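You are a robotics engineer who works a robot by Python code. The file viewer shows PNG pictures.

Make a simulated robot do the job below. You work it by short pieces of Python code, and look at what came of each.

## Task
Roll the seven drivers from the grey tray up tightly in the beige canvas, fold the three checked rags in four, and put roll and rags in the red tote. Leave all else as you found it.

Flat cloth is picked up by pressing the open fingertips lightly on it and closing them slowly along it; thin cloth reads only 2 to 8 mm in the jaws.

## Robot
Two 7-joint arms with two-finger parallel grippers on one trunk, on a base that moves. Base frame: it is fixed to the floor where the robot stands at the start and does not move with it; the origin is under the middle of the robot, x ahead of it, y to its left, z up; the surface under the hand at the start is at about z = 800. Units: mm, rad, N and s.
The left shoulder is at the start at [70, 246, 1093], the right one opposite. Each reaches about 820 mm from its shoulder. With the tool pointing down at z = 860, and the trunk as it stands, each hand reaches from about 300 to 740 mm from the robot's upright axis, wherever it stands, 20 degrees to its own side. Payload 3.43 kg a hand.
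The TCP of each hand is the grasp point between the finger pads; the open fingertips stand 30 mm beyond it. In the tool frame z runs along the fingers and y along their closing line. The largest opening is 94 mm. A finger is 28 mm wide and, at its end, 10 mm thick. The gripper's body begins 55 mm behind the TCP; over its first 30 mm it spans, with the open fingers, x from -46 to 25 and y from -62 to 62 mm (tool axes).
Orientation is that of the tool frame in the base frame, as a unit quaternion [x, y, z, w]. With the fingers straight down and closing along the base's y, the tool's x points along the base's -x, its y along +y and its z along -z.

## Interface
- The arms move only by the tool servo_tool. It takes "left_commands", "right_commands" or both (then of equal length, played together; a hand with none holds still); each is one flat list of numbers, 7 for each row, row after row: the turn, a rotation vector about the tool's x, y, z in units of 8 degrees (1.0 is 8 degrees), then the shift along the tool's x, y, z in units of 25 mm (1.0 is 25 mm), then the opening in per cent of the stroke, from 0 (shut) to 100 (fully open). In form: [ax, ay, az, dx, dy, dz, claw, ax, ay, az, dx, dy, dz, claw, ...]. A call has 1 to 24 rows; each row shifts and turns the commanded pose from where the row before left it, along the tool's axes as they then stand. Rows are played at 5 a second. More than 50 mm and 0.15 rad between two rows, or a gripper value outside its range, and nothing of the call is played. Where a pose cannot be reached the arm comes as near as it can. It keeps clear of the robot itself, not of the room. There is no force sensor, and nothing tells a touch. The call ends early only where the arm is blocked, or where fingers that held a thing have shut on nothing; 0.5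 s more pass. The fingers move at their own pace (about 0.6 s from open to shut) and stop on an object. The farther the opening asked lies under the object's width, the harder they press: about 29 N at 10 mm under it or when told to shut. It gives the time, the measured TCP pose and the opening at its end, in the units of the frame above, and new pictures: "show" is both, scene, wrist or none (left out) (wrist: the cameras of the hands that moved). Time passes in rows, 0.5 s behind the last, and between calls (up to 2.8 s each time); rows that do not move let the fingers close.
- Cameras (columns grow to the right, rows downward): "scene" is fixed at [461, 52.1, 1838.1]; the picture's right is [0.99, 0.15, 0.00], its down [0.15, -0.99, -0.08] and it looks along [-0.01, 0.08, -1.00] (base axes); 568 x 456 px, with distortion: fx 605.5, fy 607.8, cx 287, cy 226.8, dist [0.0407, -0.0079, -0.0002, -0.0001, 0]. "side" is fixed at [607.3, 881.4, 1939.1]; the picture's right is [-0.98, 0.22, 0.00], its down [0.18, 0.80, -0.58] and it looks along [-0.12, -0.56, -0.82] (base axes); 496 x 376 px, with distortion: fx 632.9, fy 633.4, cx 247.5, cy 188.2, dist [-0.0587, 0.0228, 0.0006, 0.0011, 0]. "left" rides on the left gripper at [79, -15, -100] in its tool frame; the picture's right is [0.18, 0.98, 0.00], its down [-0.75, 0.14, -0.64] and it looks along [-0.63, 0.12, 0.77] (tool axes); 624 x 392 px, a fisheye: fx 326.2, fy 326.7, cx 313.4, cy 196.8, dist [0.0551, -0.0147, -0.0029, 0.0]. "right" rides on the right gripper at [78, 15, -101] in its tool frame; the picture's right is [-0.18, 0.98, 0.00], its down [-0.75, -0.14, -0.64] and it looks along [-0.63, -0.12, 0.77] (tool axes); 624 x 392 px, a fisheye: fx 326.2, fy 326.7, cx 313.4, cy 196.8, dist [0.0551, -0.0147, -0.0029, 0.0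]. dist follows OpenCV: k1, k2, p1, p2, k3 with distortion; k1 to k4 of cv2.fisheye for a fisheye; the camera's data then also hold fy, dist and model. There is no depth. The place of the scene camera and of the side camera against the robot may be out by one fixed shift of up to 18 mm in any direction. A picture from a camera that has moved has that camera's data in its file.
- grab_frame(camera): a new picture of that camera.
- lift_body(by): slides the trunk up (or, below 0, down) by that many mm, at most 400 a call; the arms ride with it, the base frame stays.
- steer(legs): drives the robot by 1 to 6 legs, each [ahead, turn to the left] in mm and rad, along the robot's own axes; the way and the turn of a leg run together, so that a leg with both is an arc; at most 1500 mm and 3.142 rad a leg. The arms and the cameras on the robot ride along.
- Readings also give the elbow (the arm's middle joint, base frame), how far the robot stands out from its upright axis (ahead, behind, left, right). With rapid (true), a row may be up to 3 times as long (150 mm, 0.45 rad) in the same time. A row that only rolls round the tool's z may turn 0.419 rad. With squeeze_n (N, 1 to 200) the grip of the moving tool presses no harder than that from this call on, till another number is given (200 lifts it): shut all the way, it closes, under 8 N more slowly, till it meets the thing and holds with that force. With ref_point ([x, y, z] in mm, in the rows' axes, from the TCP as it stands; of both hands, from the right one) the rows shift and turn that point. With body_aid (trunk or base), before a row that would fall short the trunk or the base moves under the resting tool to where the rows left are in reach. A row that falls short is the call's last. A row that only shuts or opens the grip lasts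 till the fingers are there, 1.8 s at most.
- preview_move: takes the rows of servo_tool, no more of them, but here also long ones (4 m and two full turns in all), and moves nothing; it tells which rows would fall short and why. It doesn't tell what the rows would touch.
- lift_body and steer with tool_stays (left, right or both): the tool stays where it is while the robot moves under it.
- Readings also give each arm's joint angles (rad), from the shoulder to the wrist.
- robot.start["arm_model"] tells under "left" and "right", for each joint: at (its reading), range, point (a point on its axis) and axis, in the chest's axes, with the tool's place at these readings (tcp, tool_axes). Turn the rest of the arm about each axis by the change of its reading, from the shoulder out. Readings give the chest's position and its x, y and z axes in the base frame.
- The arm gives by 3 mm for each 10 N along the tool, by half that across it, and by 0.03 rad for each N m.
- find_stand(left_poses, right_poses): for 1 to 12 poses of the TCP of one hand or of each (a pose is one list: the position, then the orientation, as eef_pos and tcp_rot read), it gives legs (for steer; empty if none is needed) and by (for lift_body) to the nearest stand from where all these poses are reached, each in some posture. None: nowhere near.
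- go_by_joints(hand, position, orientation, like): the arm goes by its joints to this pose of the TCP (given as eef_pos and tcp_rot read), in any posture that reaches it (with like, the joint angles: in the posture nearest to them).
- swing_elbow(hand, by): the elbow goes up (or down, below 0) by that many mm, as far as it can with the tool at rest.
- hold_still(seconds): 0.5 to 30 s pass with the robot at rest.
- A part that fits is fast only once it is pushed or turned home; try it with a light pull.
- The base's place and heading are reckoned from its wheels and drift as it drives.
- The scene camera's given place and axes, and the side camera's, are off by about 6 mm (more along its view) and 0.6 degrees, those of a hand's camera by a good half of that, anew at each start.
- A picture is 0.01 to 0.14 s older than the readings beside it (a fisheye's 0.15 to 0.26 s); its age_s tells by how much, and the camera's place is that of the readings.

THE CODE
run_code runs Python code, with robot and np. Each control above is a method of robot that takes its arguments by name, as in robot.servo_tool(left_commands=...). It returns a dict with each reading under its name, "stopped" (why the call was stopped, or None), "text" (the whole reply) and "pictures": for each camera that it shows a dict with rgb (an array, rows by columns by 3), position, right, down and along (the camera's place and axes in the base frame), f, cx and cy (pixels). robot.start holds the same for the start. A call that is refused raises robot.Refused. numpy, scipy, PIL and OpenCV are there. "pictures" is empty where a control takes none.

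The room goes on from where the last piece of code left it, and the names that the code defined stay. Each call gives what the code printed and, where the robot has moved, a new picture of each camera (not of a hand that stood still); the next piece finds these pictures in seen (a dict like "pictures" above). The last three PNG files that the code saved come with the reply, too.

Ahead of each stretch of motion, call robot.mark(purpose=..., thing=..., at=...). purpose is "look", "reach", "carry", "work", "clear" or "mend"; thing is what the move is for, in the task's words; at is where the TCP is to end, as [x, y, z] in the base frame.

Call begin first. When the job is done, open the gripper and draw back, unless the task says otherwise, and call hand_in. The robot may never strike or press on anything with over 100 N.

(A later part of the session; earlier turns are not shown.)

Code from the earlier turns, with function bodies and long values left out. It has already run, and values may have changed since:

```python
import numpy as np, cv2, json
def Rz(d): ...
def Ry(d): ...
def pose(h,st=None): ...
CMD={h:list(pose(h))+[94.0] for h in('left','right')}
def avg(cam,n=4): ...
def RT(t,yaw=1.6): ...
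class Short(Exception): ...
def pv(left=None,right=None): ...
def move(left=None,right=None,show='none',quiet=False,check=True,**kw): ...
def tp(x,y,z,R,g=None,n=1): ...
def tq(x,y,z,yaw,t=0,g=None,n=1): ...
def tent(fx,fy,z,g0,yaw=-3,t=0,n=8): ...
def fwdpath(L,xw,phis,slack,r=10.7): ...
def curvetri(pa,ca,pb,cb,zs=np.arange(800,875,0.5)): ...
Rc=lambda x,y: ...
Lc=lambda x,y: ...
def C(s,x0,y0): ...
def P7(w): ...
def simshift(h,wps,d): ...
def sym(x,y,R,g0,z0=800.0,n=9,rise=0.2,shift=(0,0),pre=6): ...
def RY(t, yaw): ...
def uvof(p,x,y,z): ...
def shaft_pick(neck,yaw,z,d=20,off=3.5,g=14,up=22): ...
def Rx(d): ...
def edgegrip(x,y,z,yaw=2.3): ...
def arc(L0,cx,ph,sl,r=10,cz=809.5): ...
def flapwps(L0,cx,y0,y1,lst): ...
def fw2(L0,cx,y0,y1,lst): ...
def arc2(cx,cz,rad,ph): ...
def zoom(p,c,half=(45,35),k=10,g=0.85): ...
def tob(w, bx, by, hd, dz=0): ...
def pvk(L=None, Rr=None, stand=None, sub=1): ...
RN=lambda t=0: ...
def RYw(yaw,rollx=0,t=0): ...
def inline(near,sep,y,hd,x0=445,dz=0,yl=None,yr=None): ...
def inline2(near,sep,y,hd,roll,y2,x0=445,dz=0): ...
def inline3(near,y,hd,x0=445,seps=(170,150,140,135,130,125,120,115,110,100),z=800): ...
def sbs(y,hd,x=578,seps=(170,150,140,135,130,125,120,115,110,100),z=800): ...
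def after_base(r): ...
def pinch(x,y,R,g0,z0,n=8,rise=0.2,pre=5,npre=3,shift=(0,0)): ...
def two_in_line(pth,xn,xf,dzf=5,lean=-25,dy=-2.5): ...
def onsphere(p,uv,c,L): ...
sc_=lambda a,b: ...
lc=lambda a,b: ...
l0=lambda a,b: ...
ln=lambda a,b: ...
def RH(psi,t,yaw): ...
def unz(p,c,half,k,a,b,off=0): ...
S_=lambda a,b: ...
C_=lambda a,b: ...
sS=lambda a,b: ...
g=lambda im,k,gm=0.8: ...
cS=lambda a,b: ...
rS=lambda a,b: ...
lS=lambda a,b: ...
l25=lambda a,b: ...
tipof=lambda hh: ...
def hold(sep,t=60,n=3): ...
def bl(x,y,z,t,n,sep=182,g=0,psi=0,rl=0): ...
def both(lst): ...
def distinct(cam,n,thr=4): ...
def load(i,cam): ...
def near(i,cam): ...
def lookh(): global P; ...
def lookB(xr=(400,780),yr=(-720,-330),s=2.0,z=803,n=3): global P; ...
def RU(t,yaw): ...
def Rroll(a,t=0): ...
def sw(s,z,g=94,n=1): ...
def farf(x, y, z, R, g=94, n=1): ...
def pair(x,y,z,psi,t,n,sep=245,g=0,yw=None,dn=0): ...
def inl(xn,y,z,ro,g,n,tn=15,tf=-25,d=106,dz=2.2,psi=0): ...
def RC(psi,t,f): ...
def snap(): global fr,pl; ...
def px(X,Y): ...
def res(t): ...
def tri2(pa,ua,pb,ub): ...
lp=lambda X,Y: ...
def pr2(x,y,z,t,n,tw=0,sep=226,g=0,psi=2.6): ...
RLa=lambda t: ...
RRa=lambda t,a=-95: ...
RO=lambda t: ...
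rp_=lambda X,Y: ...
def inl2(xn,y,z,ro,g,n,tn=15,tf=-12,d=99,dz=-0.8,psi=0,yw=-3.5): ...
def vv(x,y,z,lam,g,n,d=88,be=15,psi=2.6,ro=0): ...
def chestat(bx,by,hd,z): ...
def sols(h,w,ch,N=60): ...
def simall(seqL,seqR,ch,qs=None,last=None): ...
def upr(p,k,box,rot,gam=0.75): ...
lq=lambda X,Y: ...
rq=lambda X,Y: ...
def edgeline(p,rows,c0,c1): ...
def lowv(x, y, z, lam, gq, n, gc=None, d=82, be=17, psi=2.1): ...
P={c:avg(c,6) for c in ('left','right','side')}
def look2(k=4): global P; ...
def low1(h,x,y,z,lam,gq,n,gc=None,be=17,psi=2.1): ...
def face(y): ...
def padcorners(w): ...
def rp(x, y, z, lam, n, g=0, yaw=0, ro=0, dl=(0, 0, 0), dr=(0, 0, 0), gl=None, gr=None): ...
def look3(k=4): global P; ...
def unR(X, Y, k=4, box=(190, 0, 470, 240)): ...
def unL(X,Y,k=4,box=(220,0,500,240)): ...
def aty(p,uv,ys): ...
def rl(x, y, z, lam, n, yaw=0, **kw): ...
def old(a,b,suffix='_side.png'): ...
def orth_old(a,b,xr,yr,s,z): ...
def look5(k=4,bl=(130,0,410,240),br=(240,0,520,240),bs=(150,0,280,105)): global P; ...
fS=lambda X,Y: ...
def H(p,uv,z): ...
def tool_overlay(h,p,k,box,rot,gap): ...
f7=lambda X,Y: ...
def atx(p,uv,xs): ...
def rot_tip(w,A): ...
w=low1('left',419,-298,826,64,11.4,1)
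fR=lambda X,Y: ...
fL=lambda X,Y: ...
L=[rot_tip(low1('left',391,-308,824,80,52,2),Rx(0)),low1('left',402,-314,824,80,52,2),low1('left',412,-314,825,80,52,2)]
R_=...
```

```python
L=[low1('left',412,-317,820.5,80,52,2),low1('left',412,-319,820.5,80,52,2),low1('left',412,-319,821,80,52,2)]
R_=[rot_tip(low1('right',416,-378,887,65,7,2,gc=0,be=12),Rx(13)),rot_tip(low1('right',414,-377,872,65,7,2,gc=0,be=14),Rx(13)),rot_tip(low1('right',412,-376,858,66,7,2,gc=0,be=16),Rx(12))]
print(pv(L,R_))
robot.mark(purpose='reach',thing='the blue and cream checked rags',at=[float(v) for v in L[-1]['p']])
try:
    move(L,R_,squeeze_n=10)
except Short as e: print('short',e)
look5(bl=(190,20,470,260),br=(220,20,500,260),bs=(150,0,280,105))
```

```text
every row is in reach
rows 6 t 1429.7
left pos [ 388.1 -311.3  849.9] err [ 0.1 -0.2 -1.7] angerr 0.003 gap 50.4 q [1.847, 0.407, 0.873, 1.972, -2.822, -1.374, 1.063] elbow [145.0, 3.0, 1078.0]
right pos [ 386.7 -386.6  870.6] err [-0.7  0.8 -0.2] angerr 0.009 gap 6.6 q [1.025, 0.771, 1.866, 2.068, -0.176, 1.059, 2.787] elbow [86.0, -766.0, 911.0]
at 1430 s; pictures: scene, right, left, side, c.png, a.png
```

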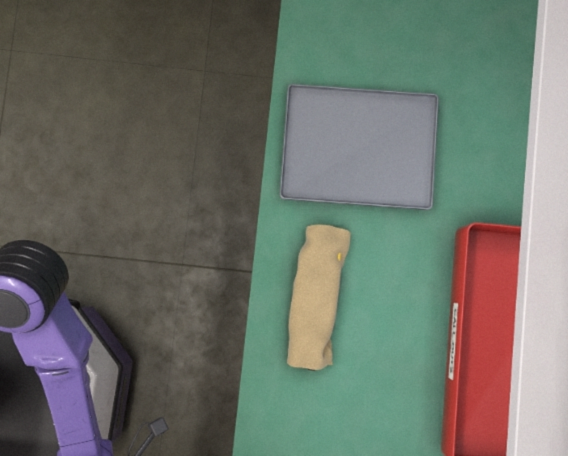

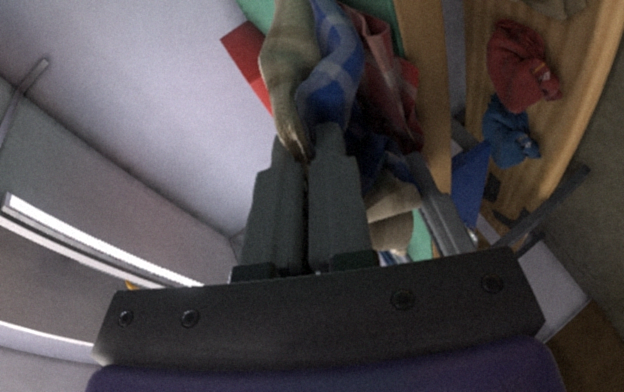

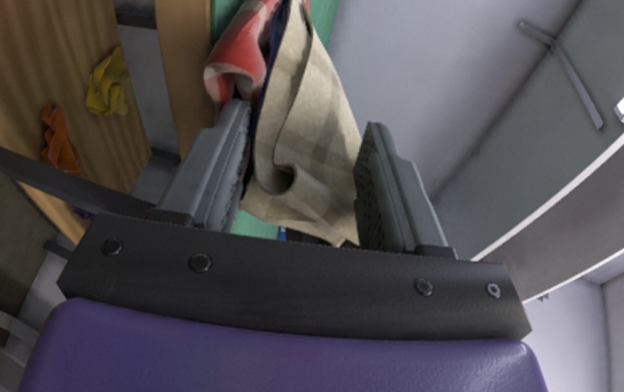

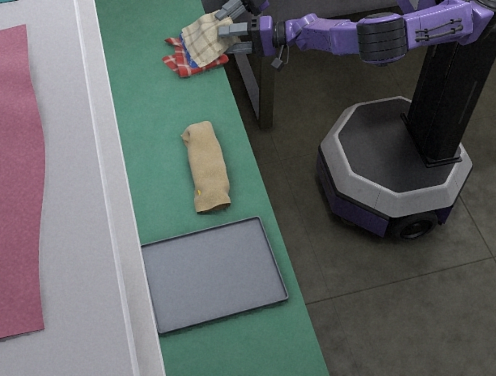

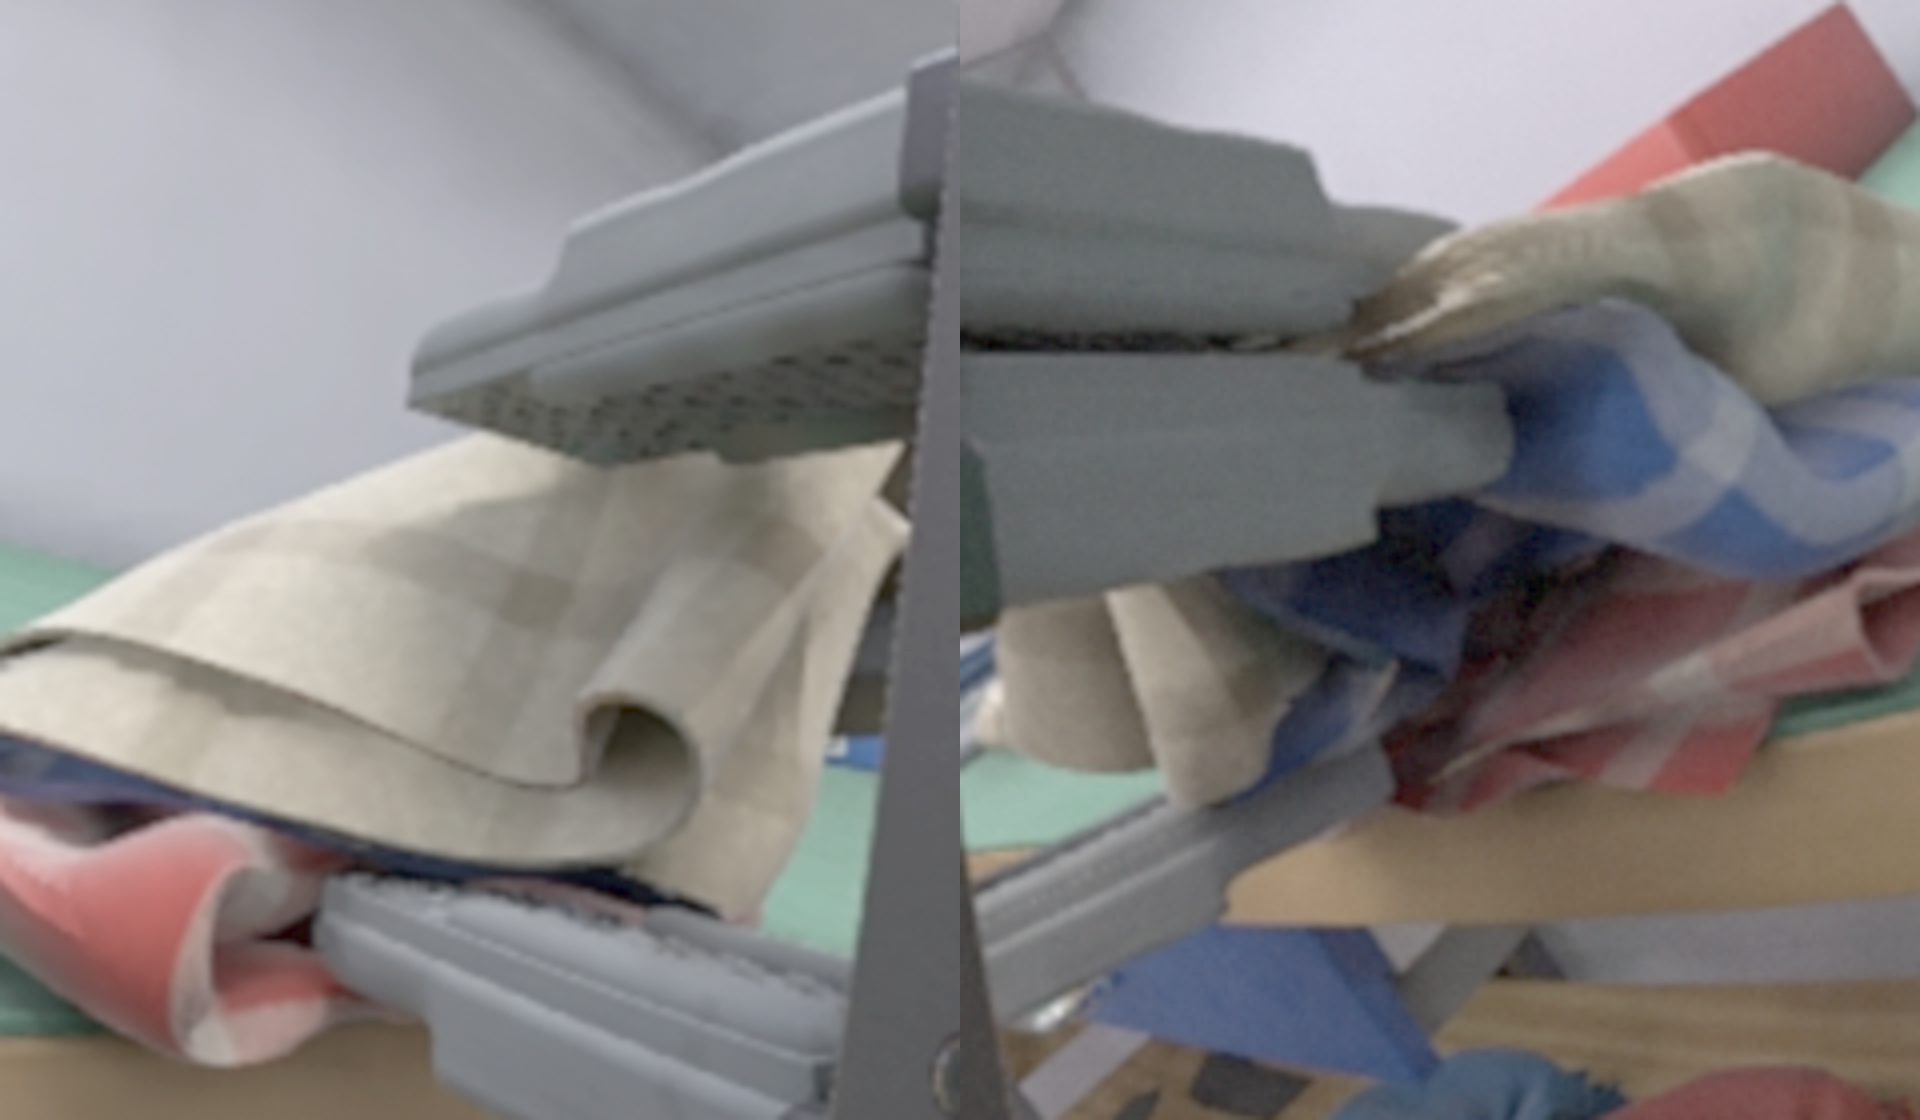

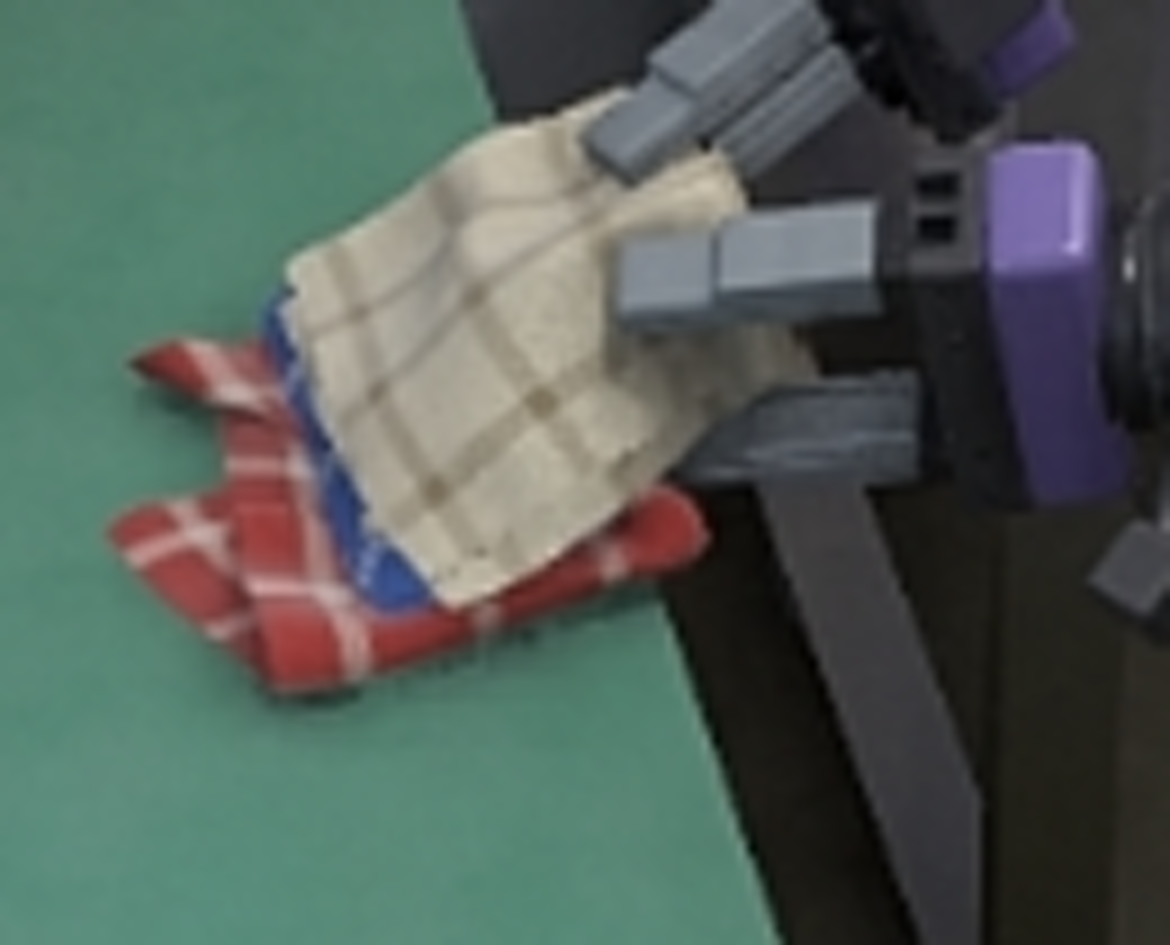

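```python
L=[low1('left',413,-313,829,80,52,2),low1('left',412,-305,840,78,50,2),low1('left',410,-299,851,76,48,2)]
R_=[rot_tip(low1('right',412,-376,858,66,7,2,gc=0,be=16),Rx(10)),rot_tip(low1('right',413,-376,857,68,7,2,gc=0,be=15),Rx(5)),rot_tip(low1('right',414,-376,856,70,7,2,gc=0,be=14),Rx(0))]
print(pv(L,R_))
robot.mark(purpose='reach',thing='the blue and cream checked rags',at=[float(v) for v in L[-1]['p']])
try:
    move(L,R_,squeeze_n=10)
except Short as e: print('short',e)
look5(bl=(190,20,470,260),br=(220,20,500,260),bs=(150,0,280,105))
```

```text
every row is in reach
rows 6 t 1431.5
left pos [ 388.  -291.8  879.5] err [ 0.3 -0.8 -1.7] angerr 0.002 gap 47.4 q [1.977, 0.489, 0.862, 2.049, -2.738, -1.246, 0.981] elbow [127.0, 25.0, 1110.0]
right pos [ 387.9 -383.7  868.9] err [-0.2  0.5 -0.3] angerr 0.008 gap 6.6 q [1.115, 0.714, 1.766, 2.053, -0.279, 1.264, 2.606] elbow [103.0, -752.0, 923.0]
at 1432 s; pictures: scene, right, left, side, c.png, a.png
```

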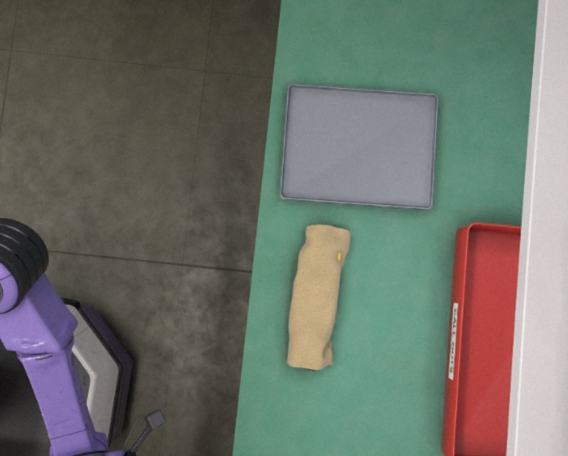

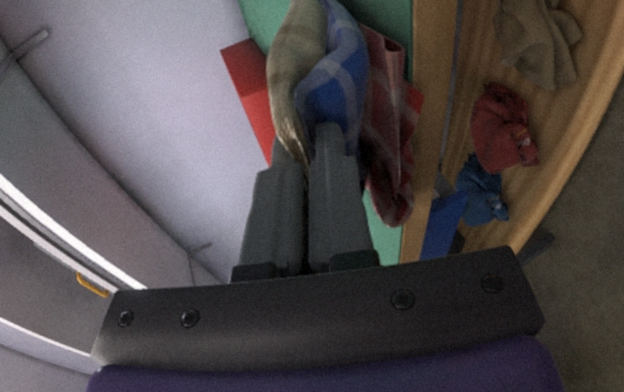

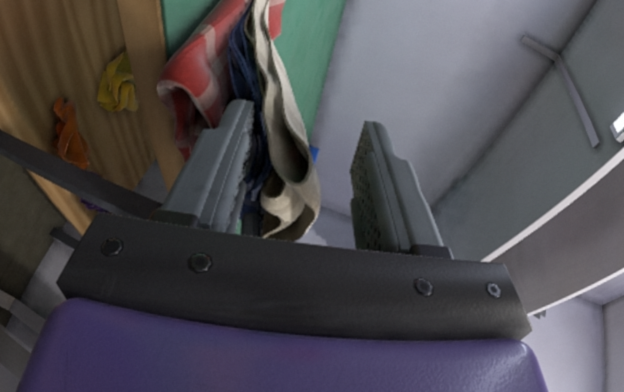

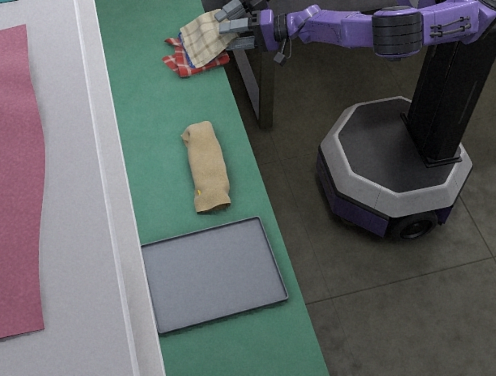

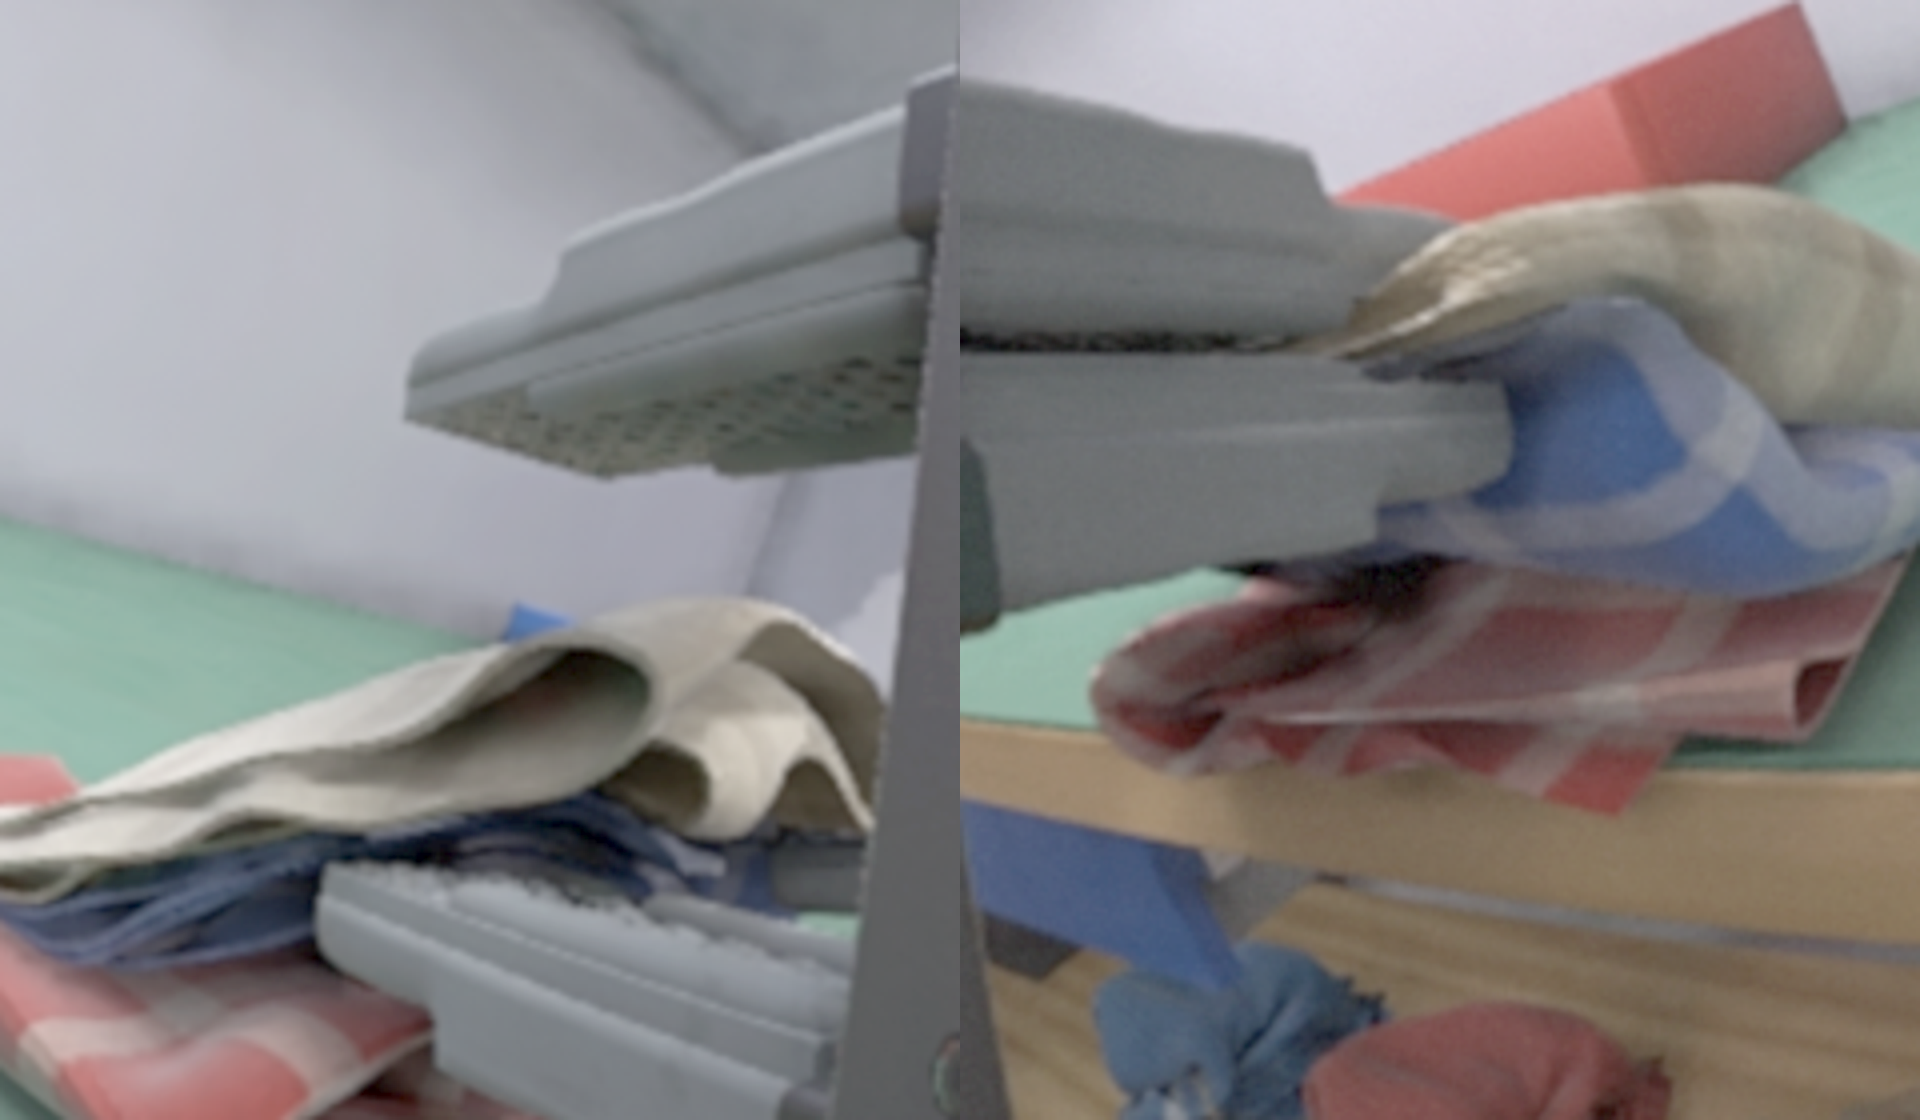

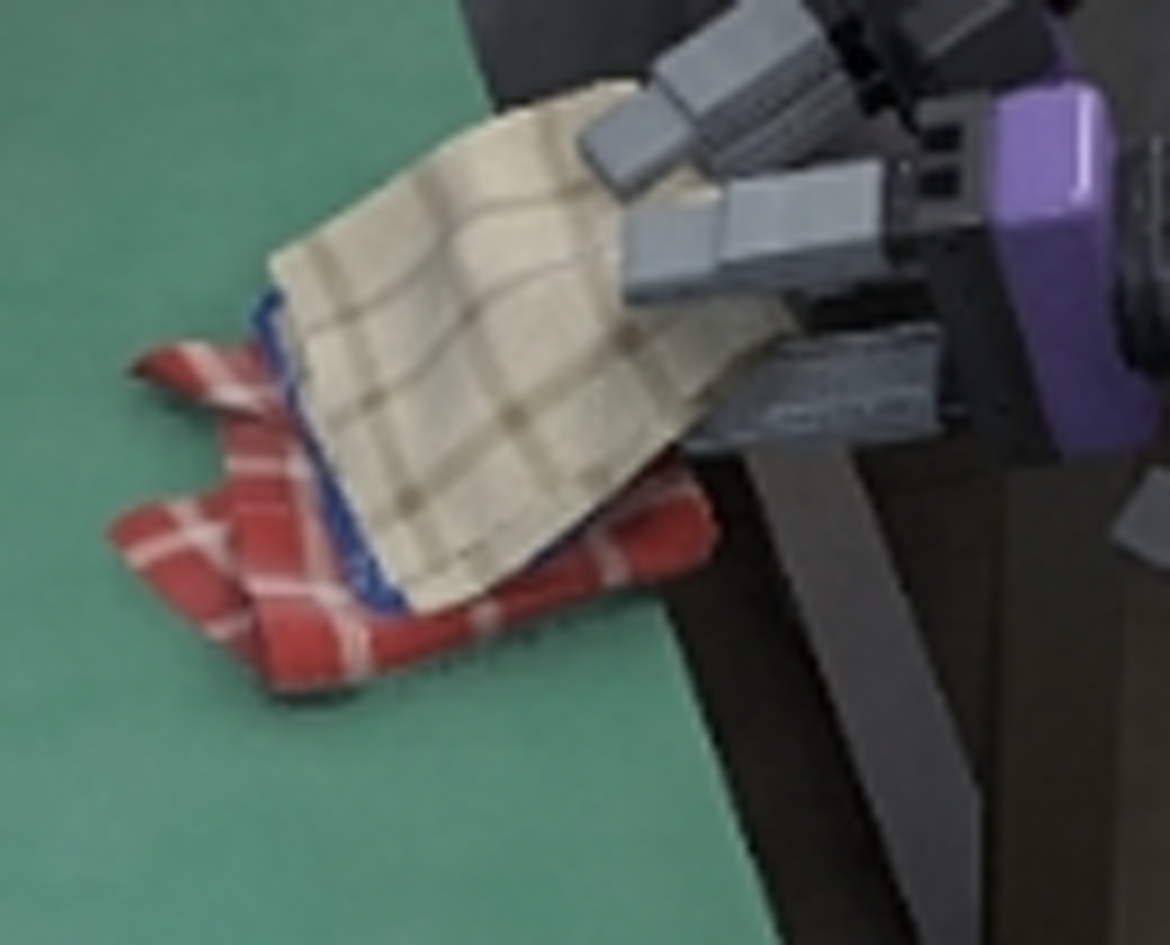

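```python
Ql=avg('left',14)
tool_overlay('left',Ql,10,(215,50,330,245),1,47.4).save('c.png')
```

```text
at 1432 s; pictures: c.png
```

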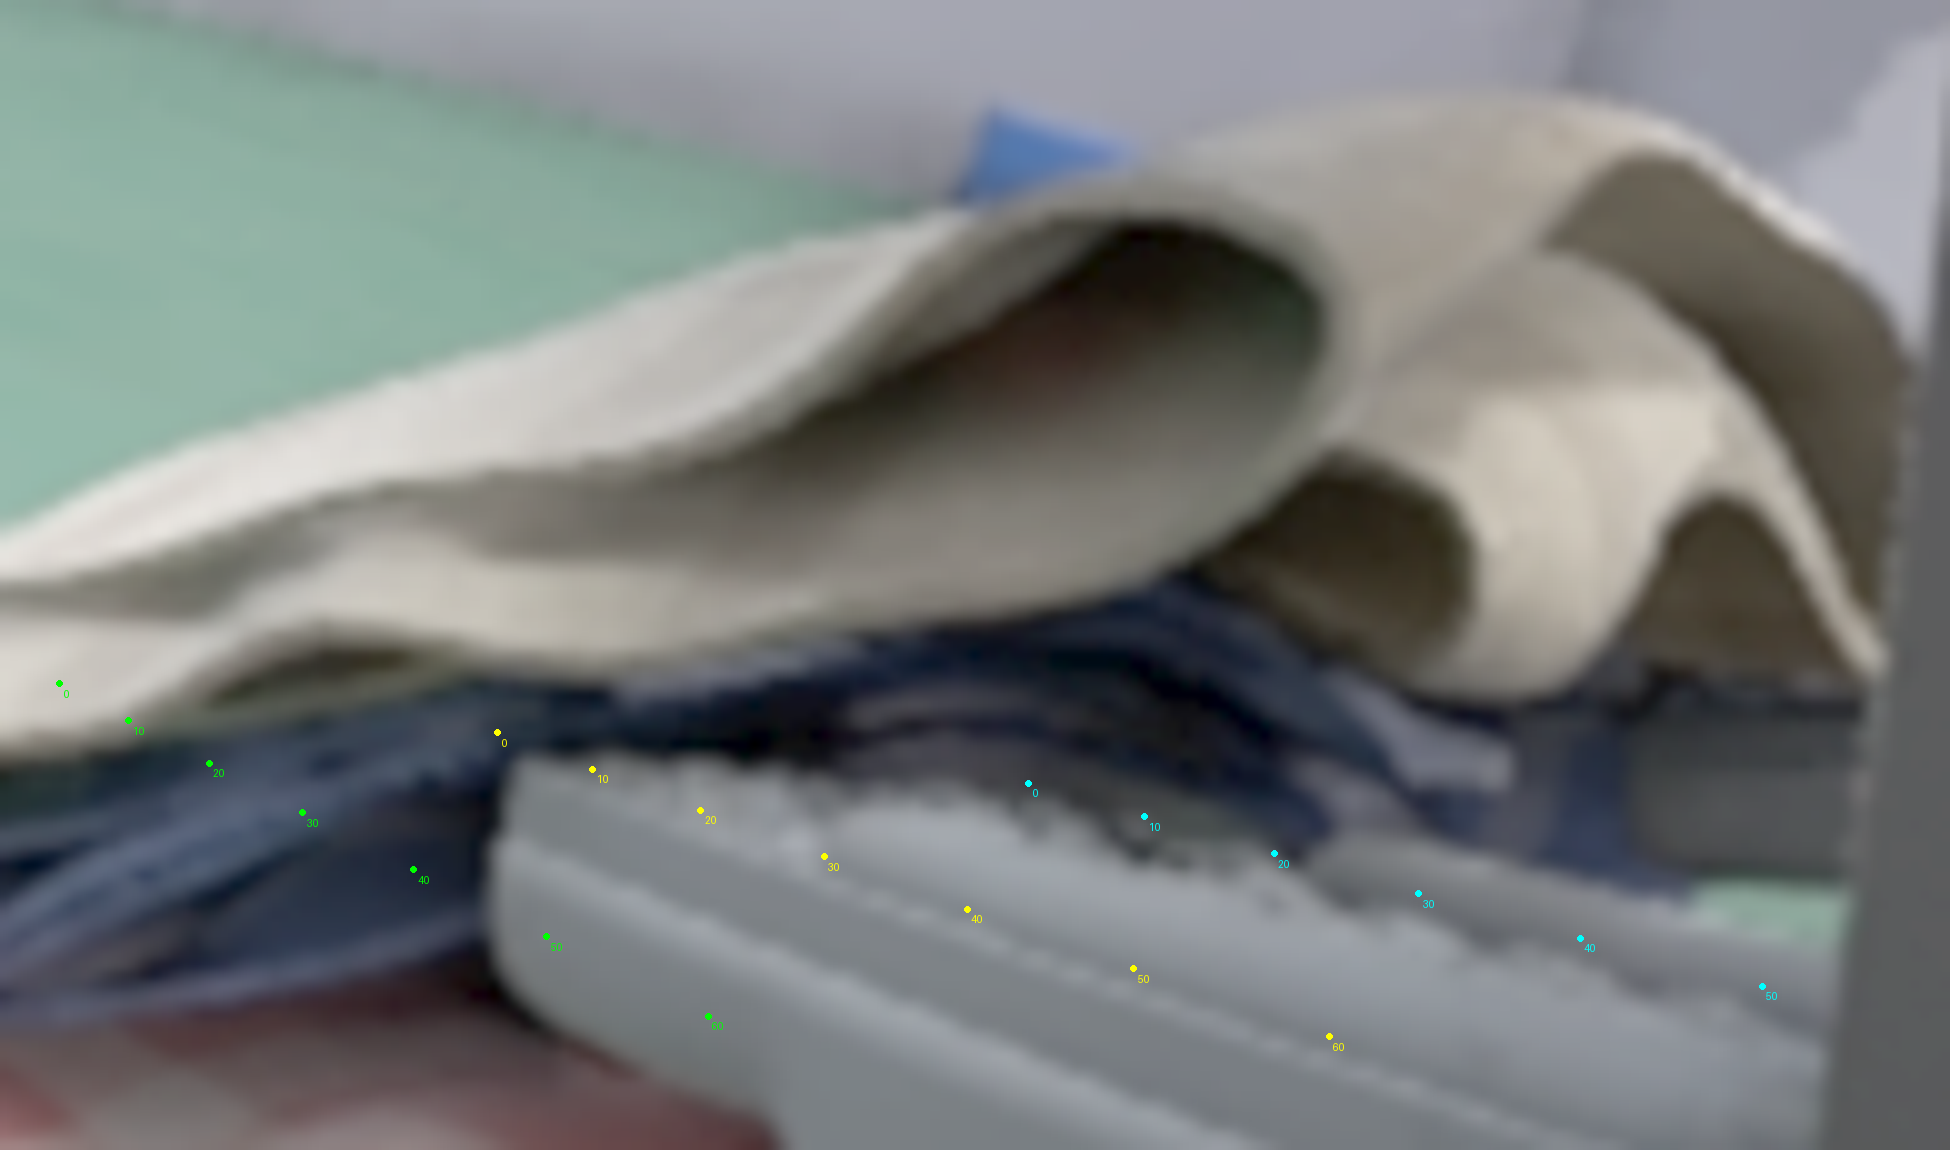

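```python
L=[rot_tip(low1('left',411,-301,843,76,48,1),Rx(6)),rot_tip(low1('left',415,-312,842,76,48,2),Rx(8)),rot_tip(low1('left',415,-310,851,74,40,2),Rx(3)),low1('left',414,-307,855,72,26,2),low1('left',414,-306,856,70,15,2)]
print(pv(L,None))
robot.mark(purpose='reach',thing='the blue and cream checked rags',at=[float(v) for v in L[-1]['p']])
try:
    move(left=L,squeeze_n=200)
    move(left=[low1('left',414,-306,856,70,7,5,gc=0)],squeeze_n=10)
except Short as e: print('short',e)
look5(bl=(190,20,470,260),br=(220,20,500,260),bs=(150,0,280,105))
```

```text
every row is in reach
rows 9 t 1433.7
left pos [ 389.6 -298.5  871.4] err [ 0.3 -0.4 -1.5] angerr 0.004 gap 13.8 q [2.0, 0.464, 0.871, 2.023, -2.639, -1.152, 0.927] elbow [128.0, 18.0, 1117.0]
rows 5 t 1435.1
left pos [ 388.4 -298.4  867.9] err [ 0.5 -0.2 -1.2] angerr 0.004 gap 11.4 q [1.993, 0.463, 0.867, 2.025, -2.644, -1.159, 0.932] elbow [129.0, 18.0, 1115.0]
at 1435 s; pictures: scene, left, side, c.png, a.png
```

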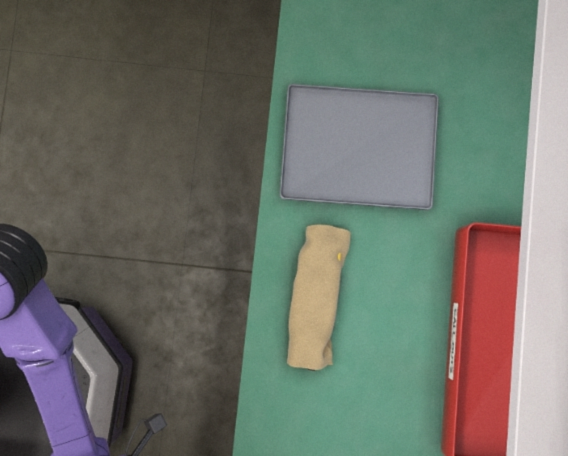

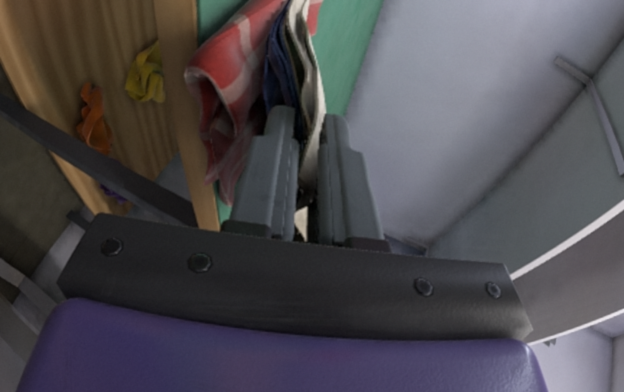

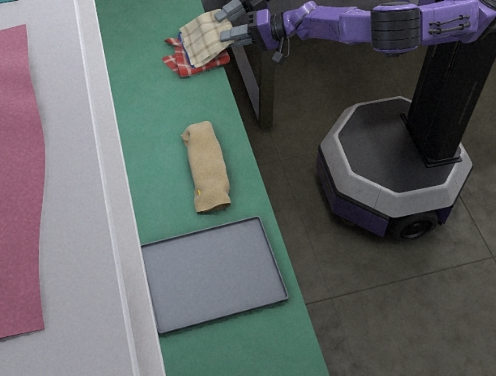

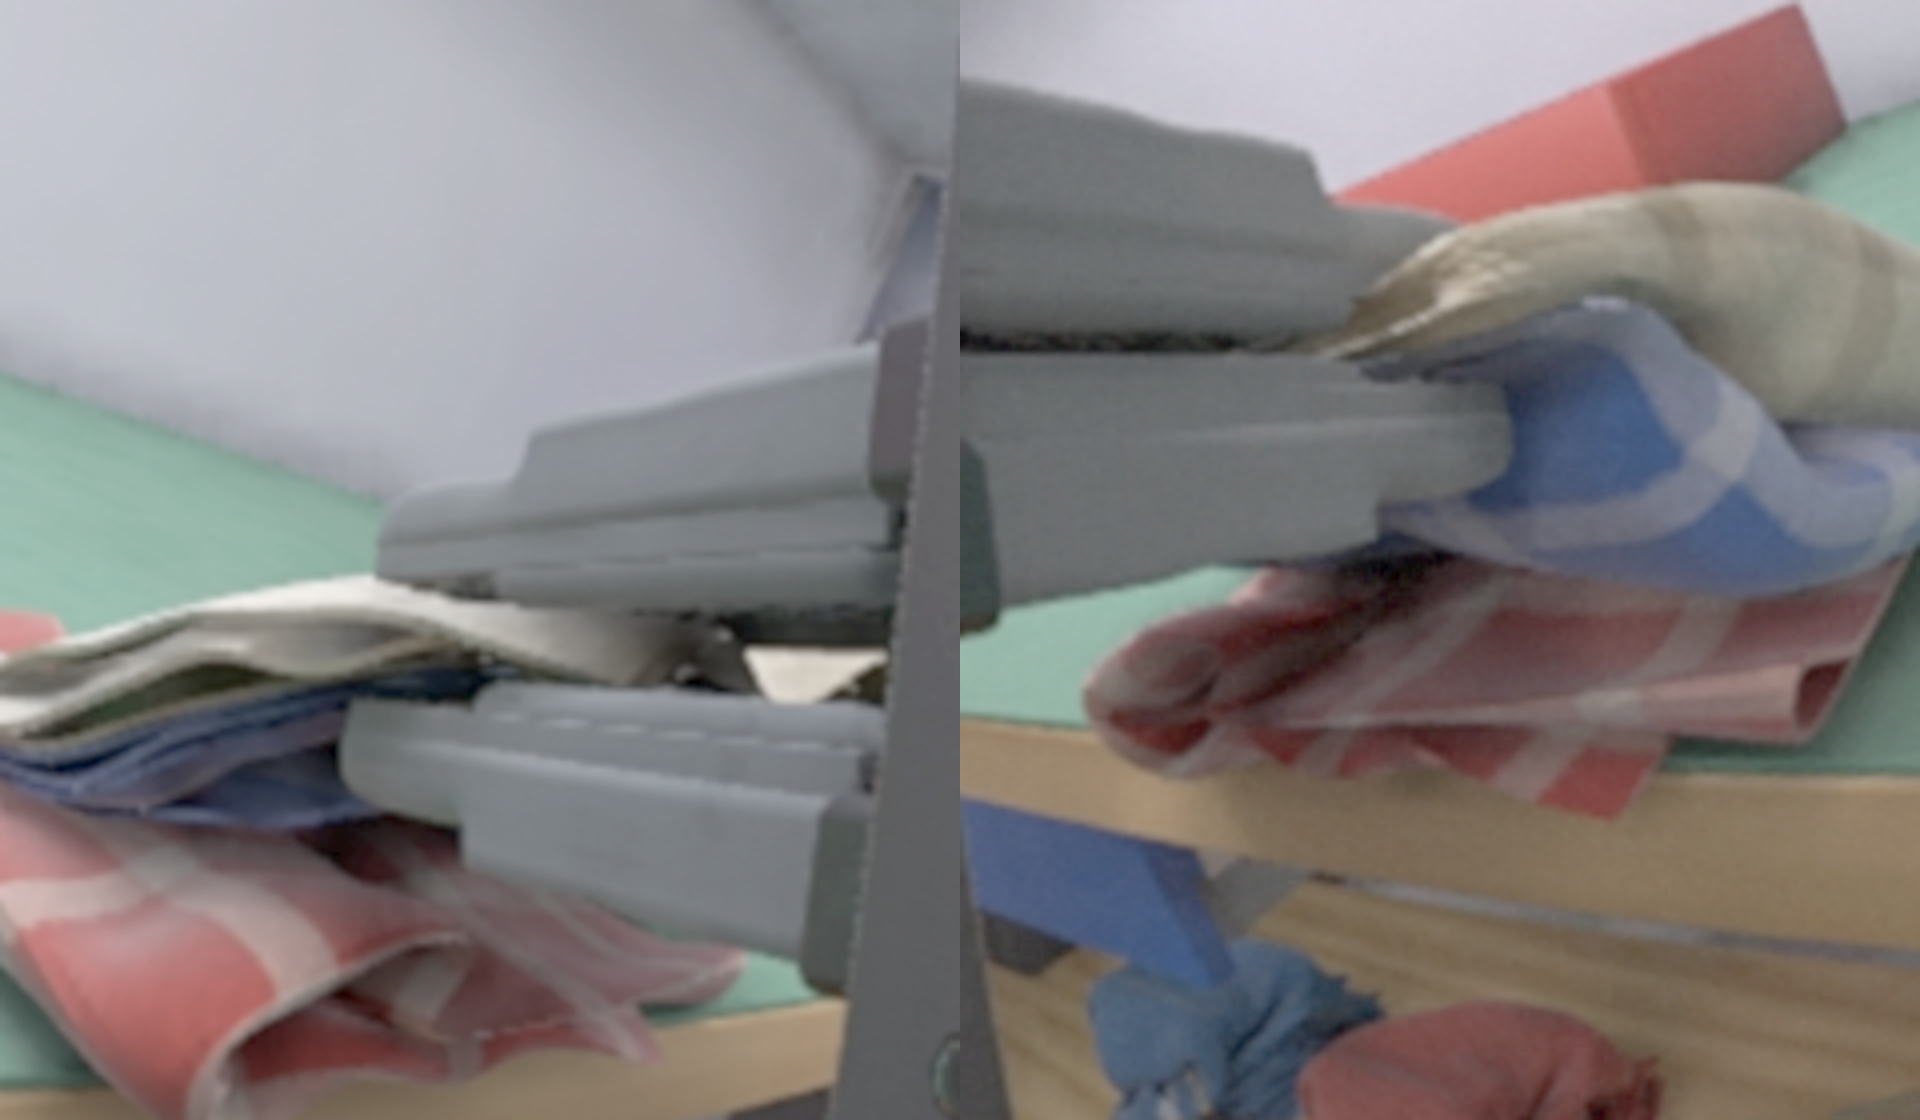

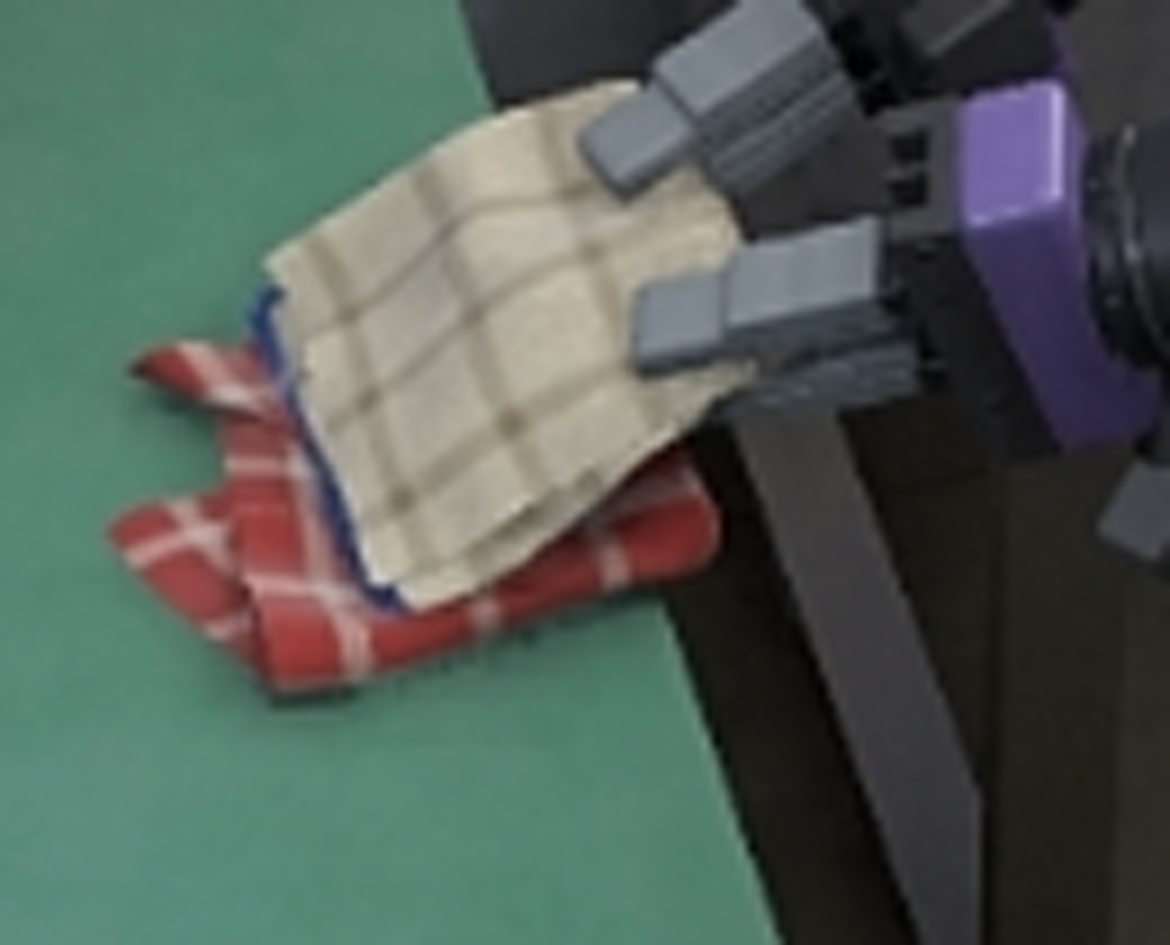

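```python
def rp2(x,y,z,lam,n,dx=14,d=78,g=0,bl=15,br=14,psi=2.1,dzl=0):
    # pair by mid-tip; the left tip leads by dx along the fingers
    ax=Rz(psi)@np.array([np.sin(np.radians(lam)),0,-np.cos(np.radians(lam))]);v=Rz(psi)@np.array([0,d/2,0])+ax*dx/2
    c=np.array([x,y,z],float)
    return tp(*(c+v+[0,0,dzl]),Rz(psi)@RT(lam,0)@Ry(-bl),g,n),tp(*(c-v),Rz(psi)@RU(lam,0)@Ry(-br),g,n)
print(tipof('left'),tipof('right'))
seq=[rp2(432,-341,885,64,3,dx=6,d=74,bl=16),rp2(455,-341,920,54,3,dx=12,d=76),rp2(465,-341,962,46,3,dx=12,d=76)]
L,R_=both(seq);print(pv(L,R_))
robot.mark(purpose='carry',thing='the blue and cream checked rags',at=[float(v) for v in R_[-1]['p']])
try:
    move(L,R_,squeeze_n=10)
except Short as e: print('short',e)
look5(bl=(130,0,410,240),br=(240,0,520,240),bs=(140,0,270,105))
```

```text
[ 415.65013372 -306.27734514  858.13385206] [ 414.98079618 -375.36790285  859.15700976]
every row is in reach
rows 9 t 1437.6
left pos [ 447.5 -296.7  976.3] err [ 0.7 -0.8 -1.7] angerr 0.003 gap 10.1 q [2.316, 0.346, 0.874, 1.635, -1.426, -0.723, -0.073] elbow [95.0, -15.0, 1198.0]
right pos [ 440.7 -384.8  986. ] err [-0.7  2.4 -0.4] angerr 0.009 gap 6.6 q [1.496, 0.55, 1.916, 1.686, 0.531, 1.506, 2.119] elbow [148.0, -711.0, 1012.0]
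at 1438 s; pictures: scene, right, left, side, c.png, a.png
```

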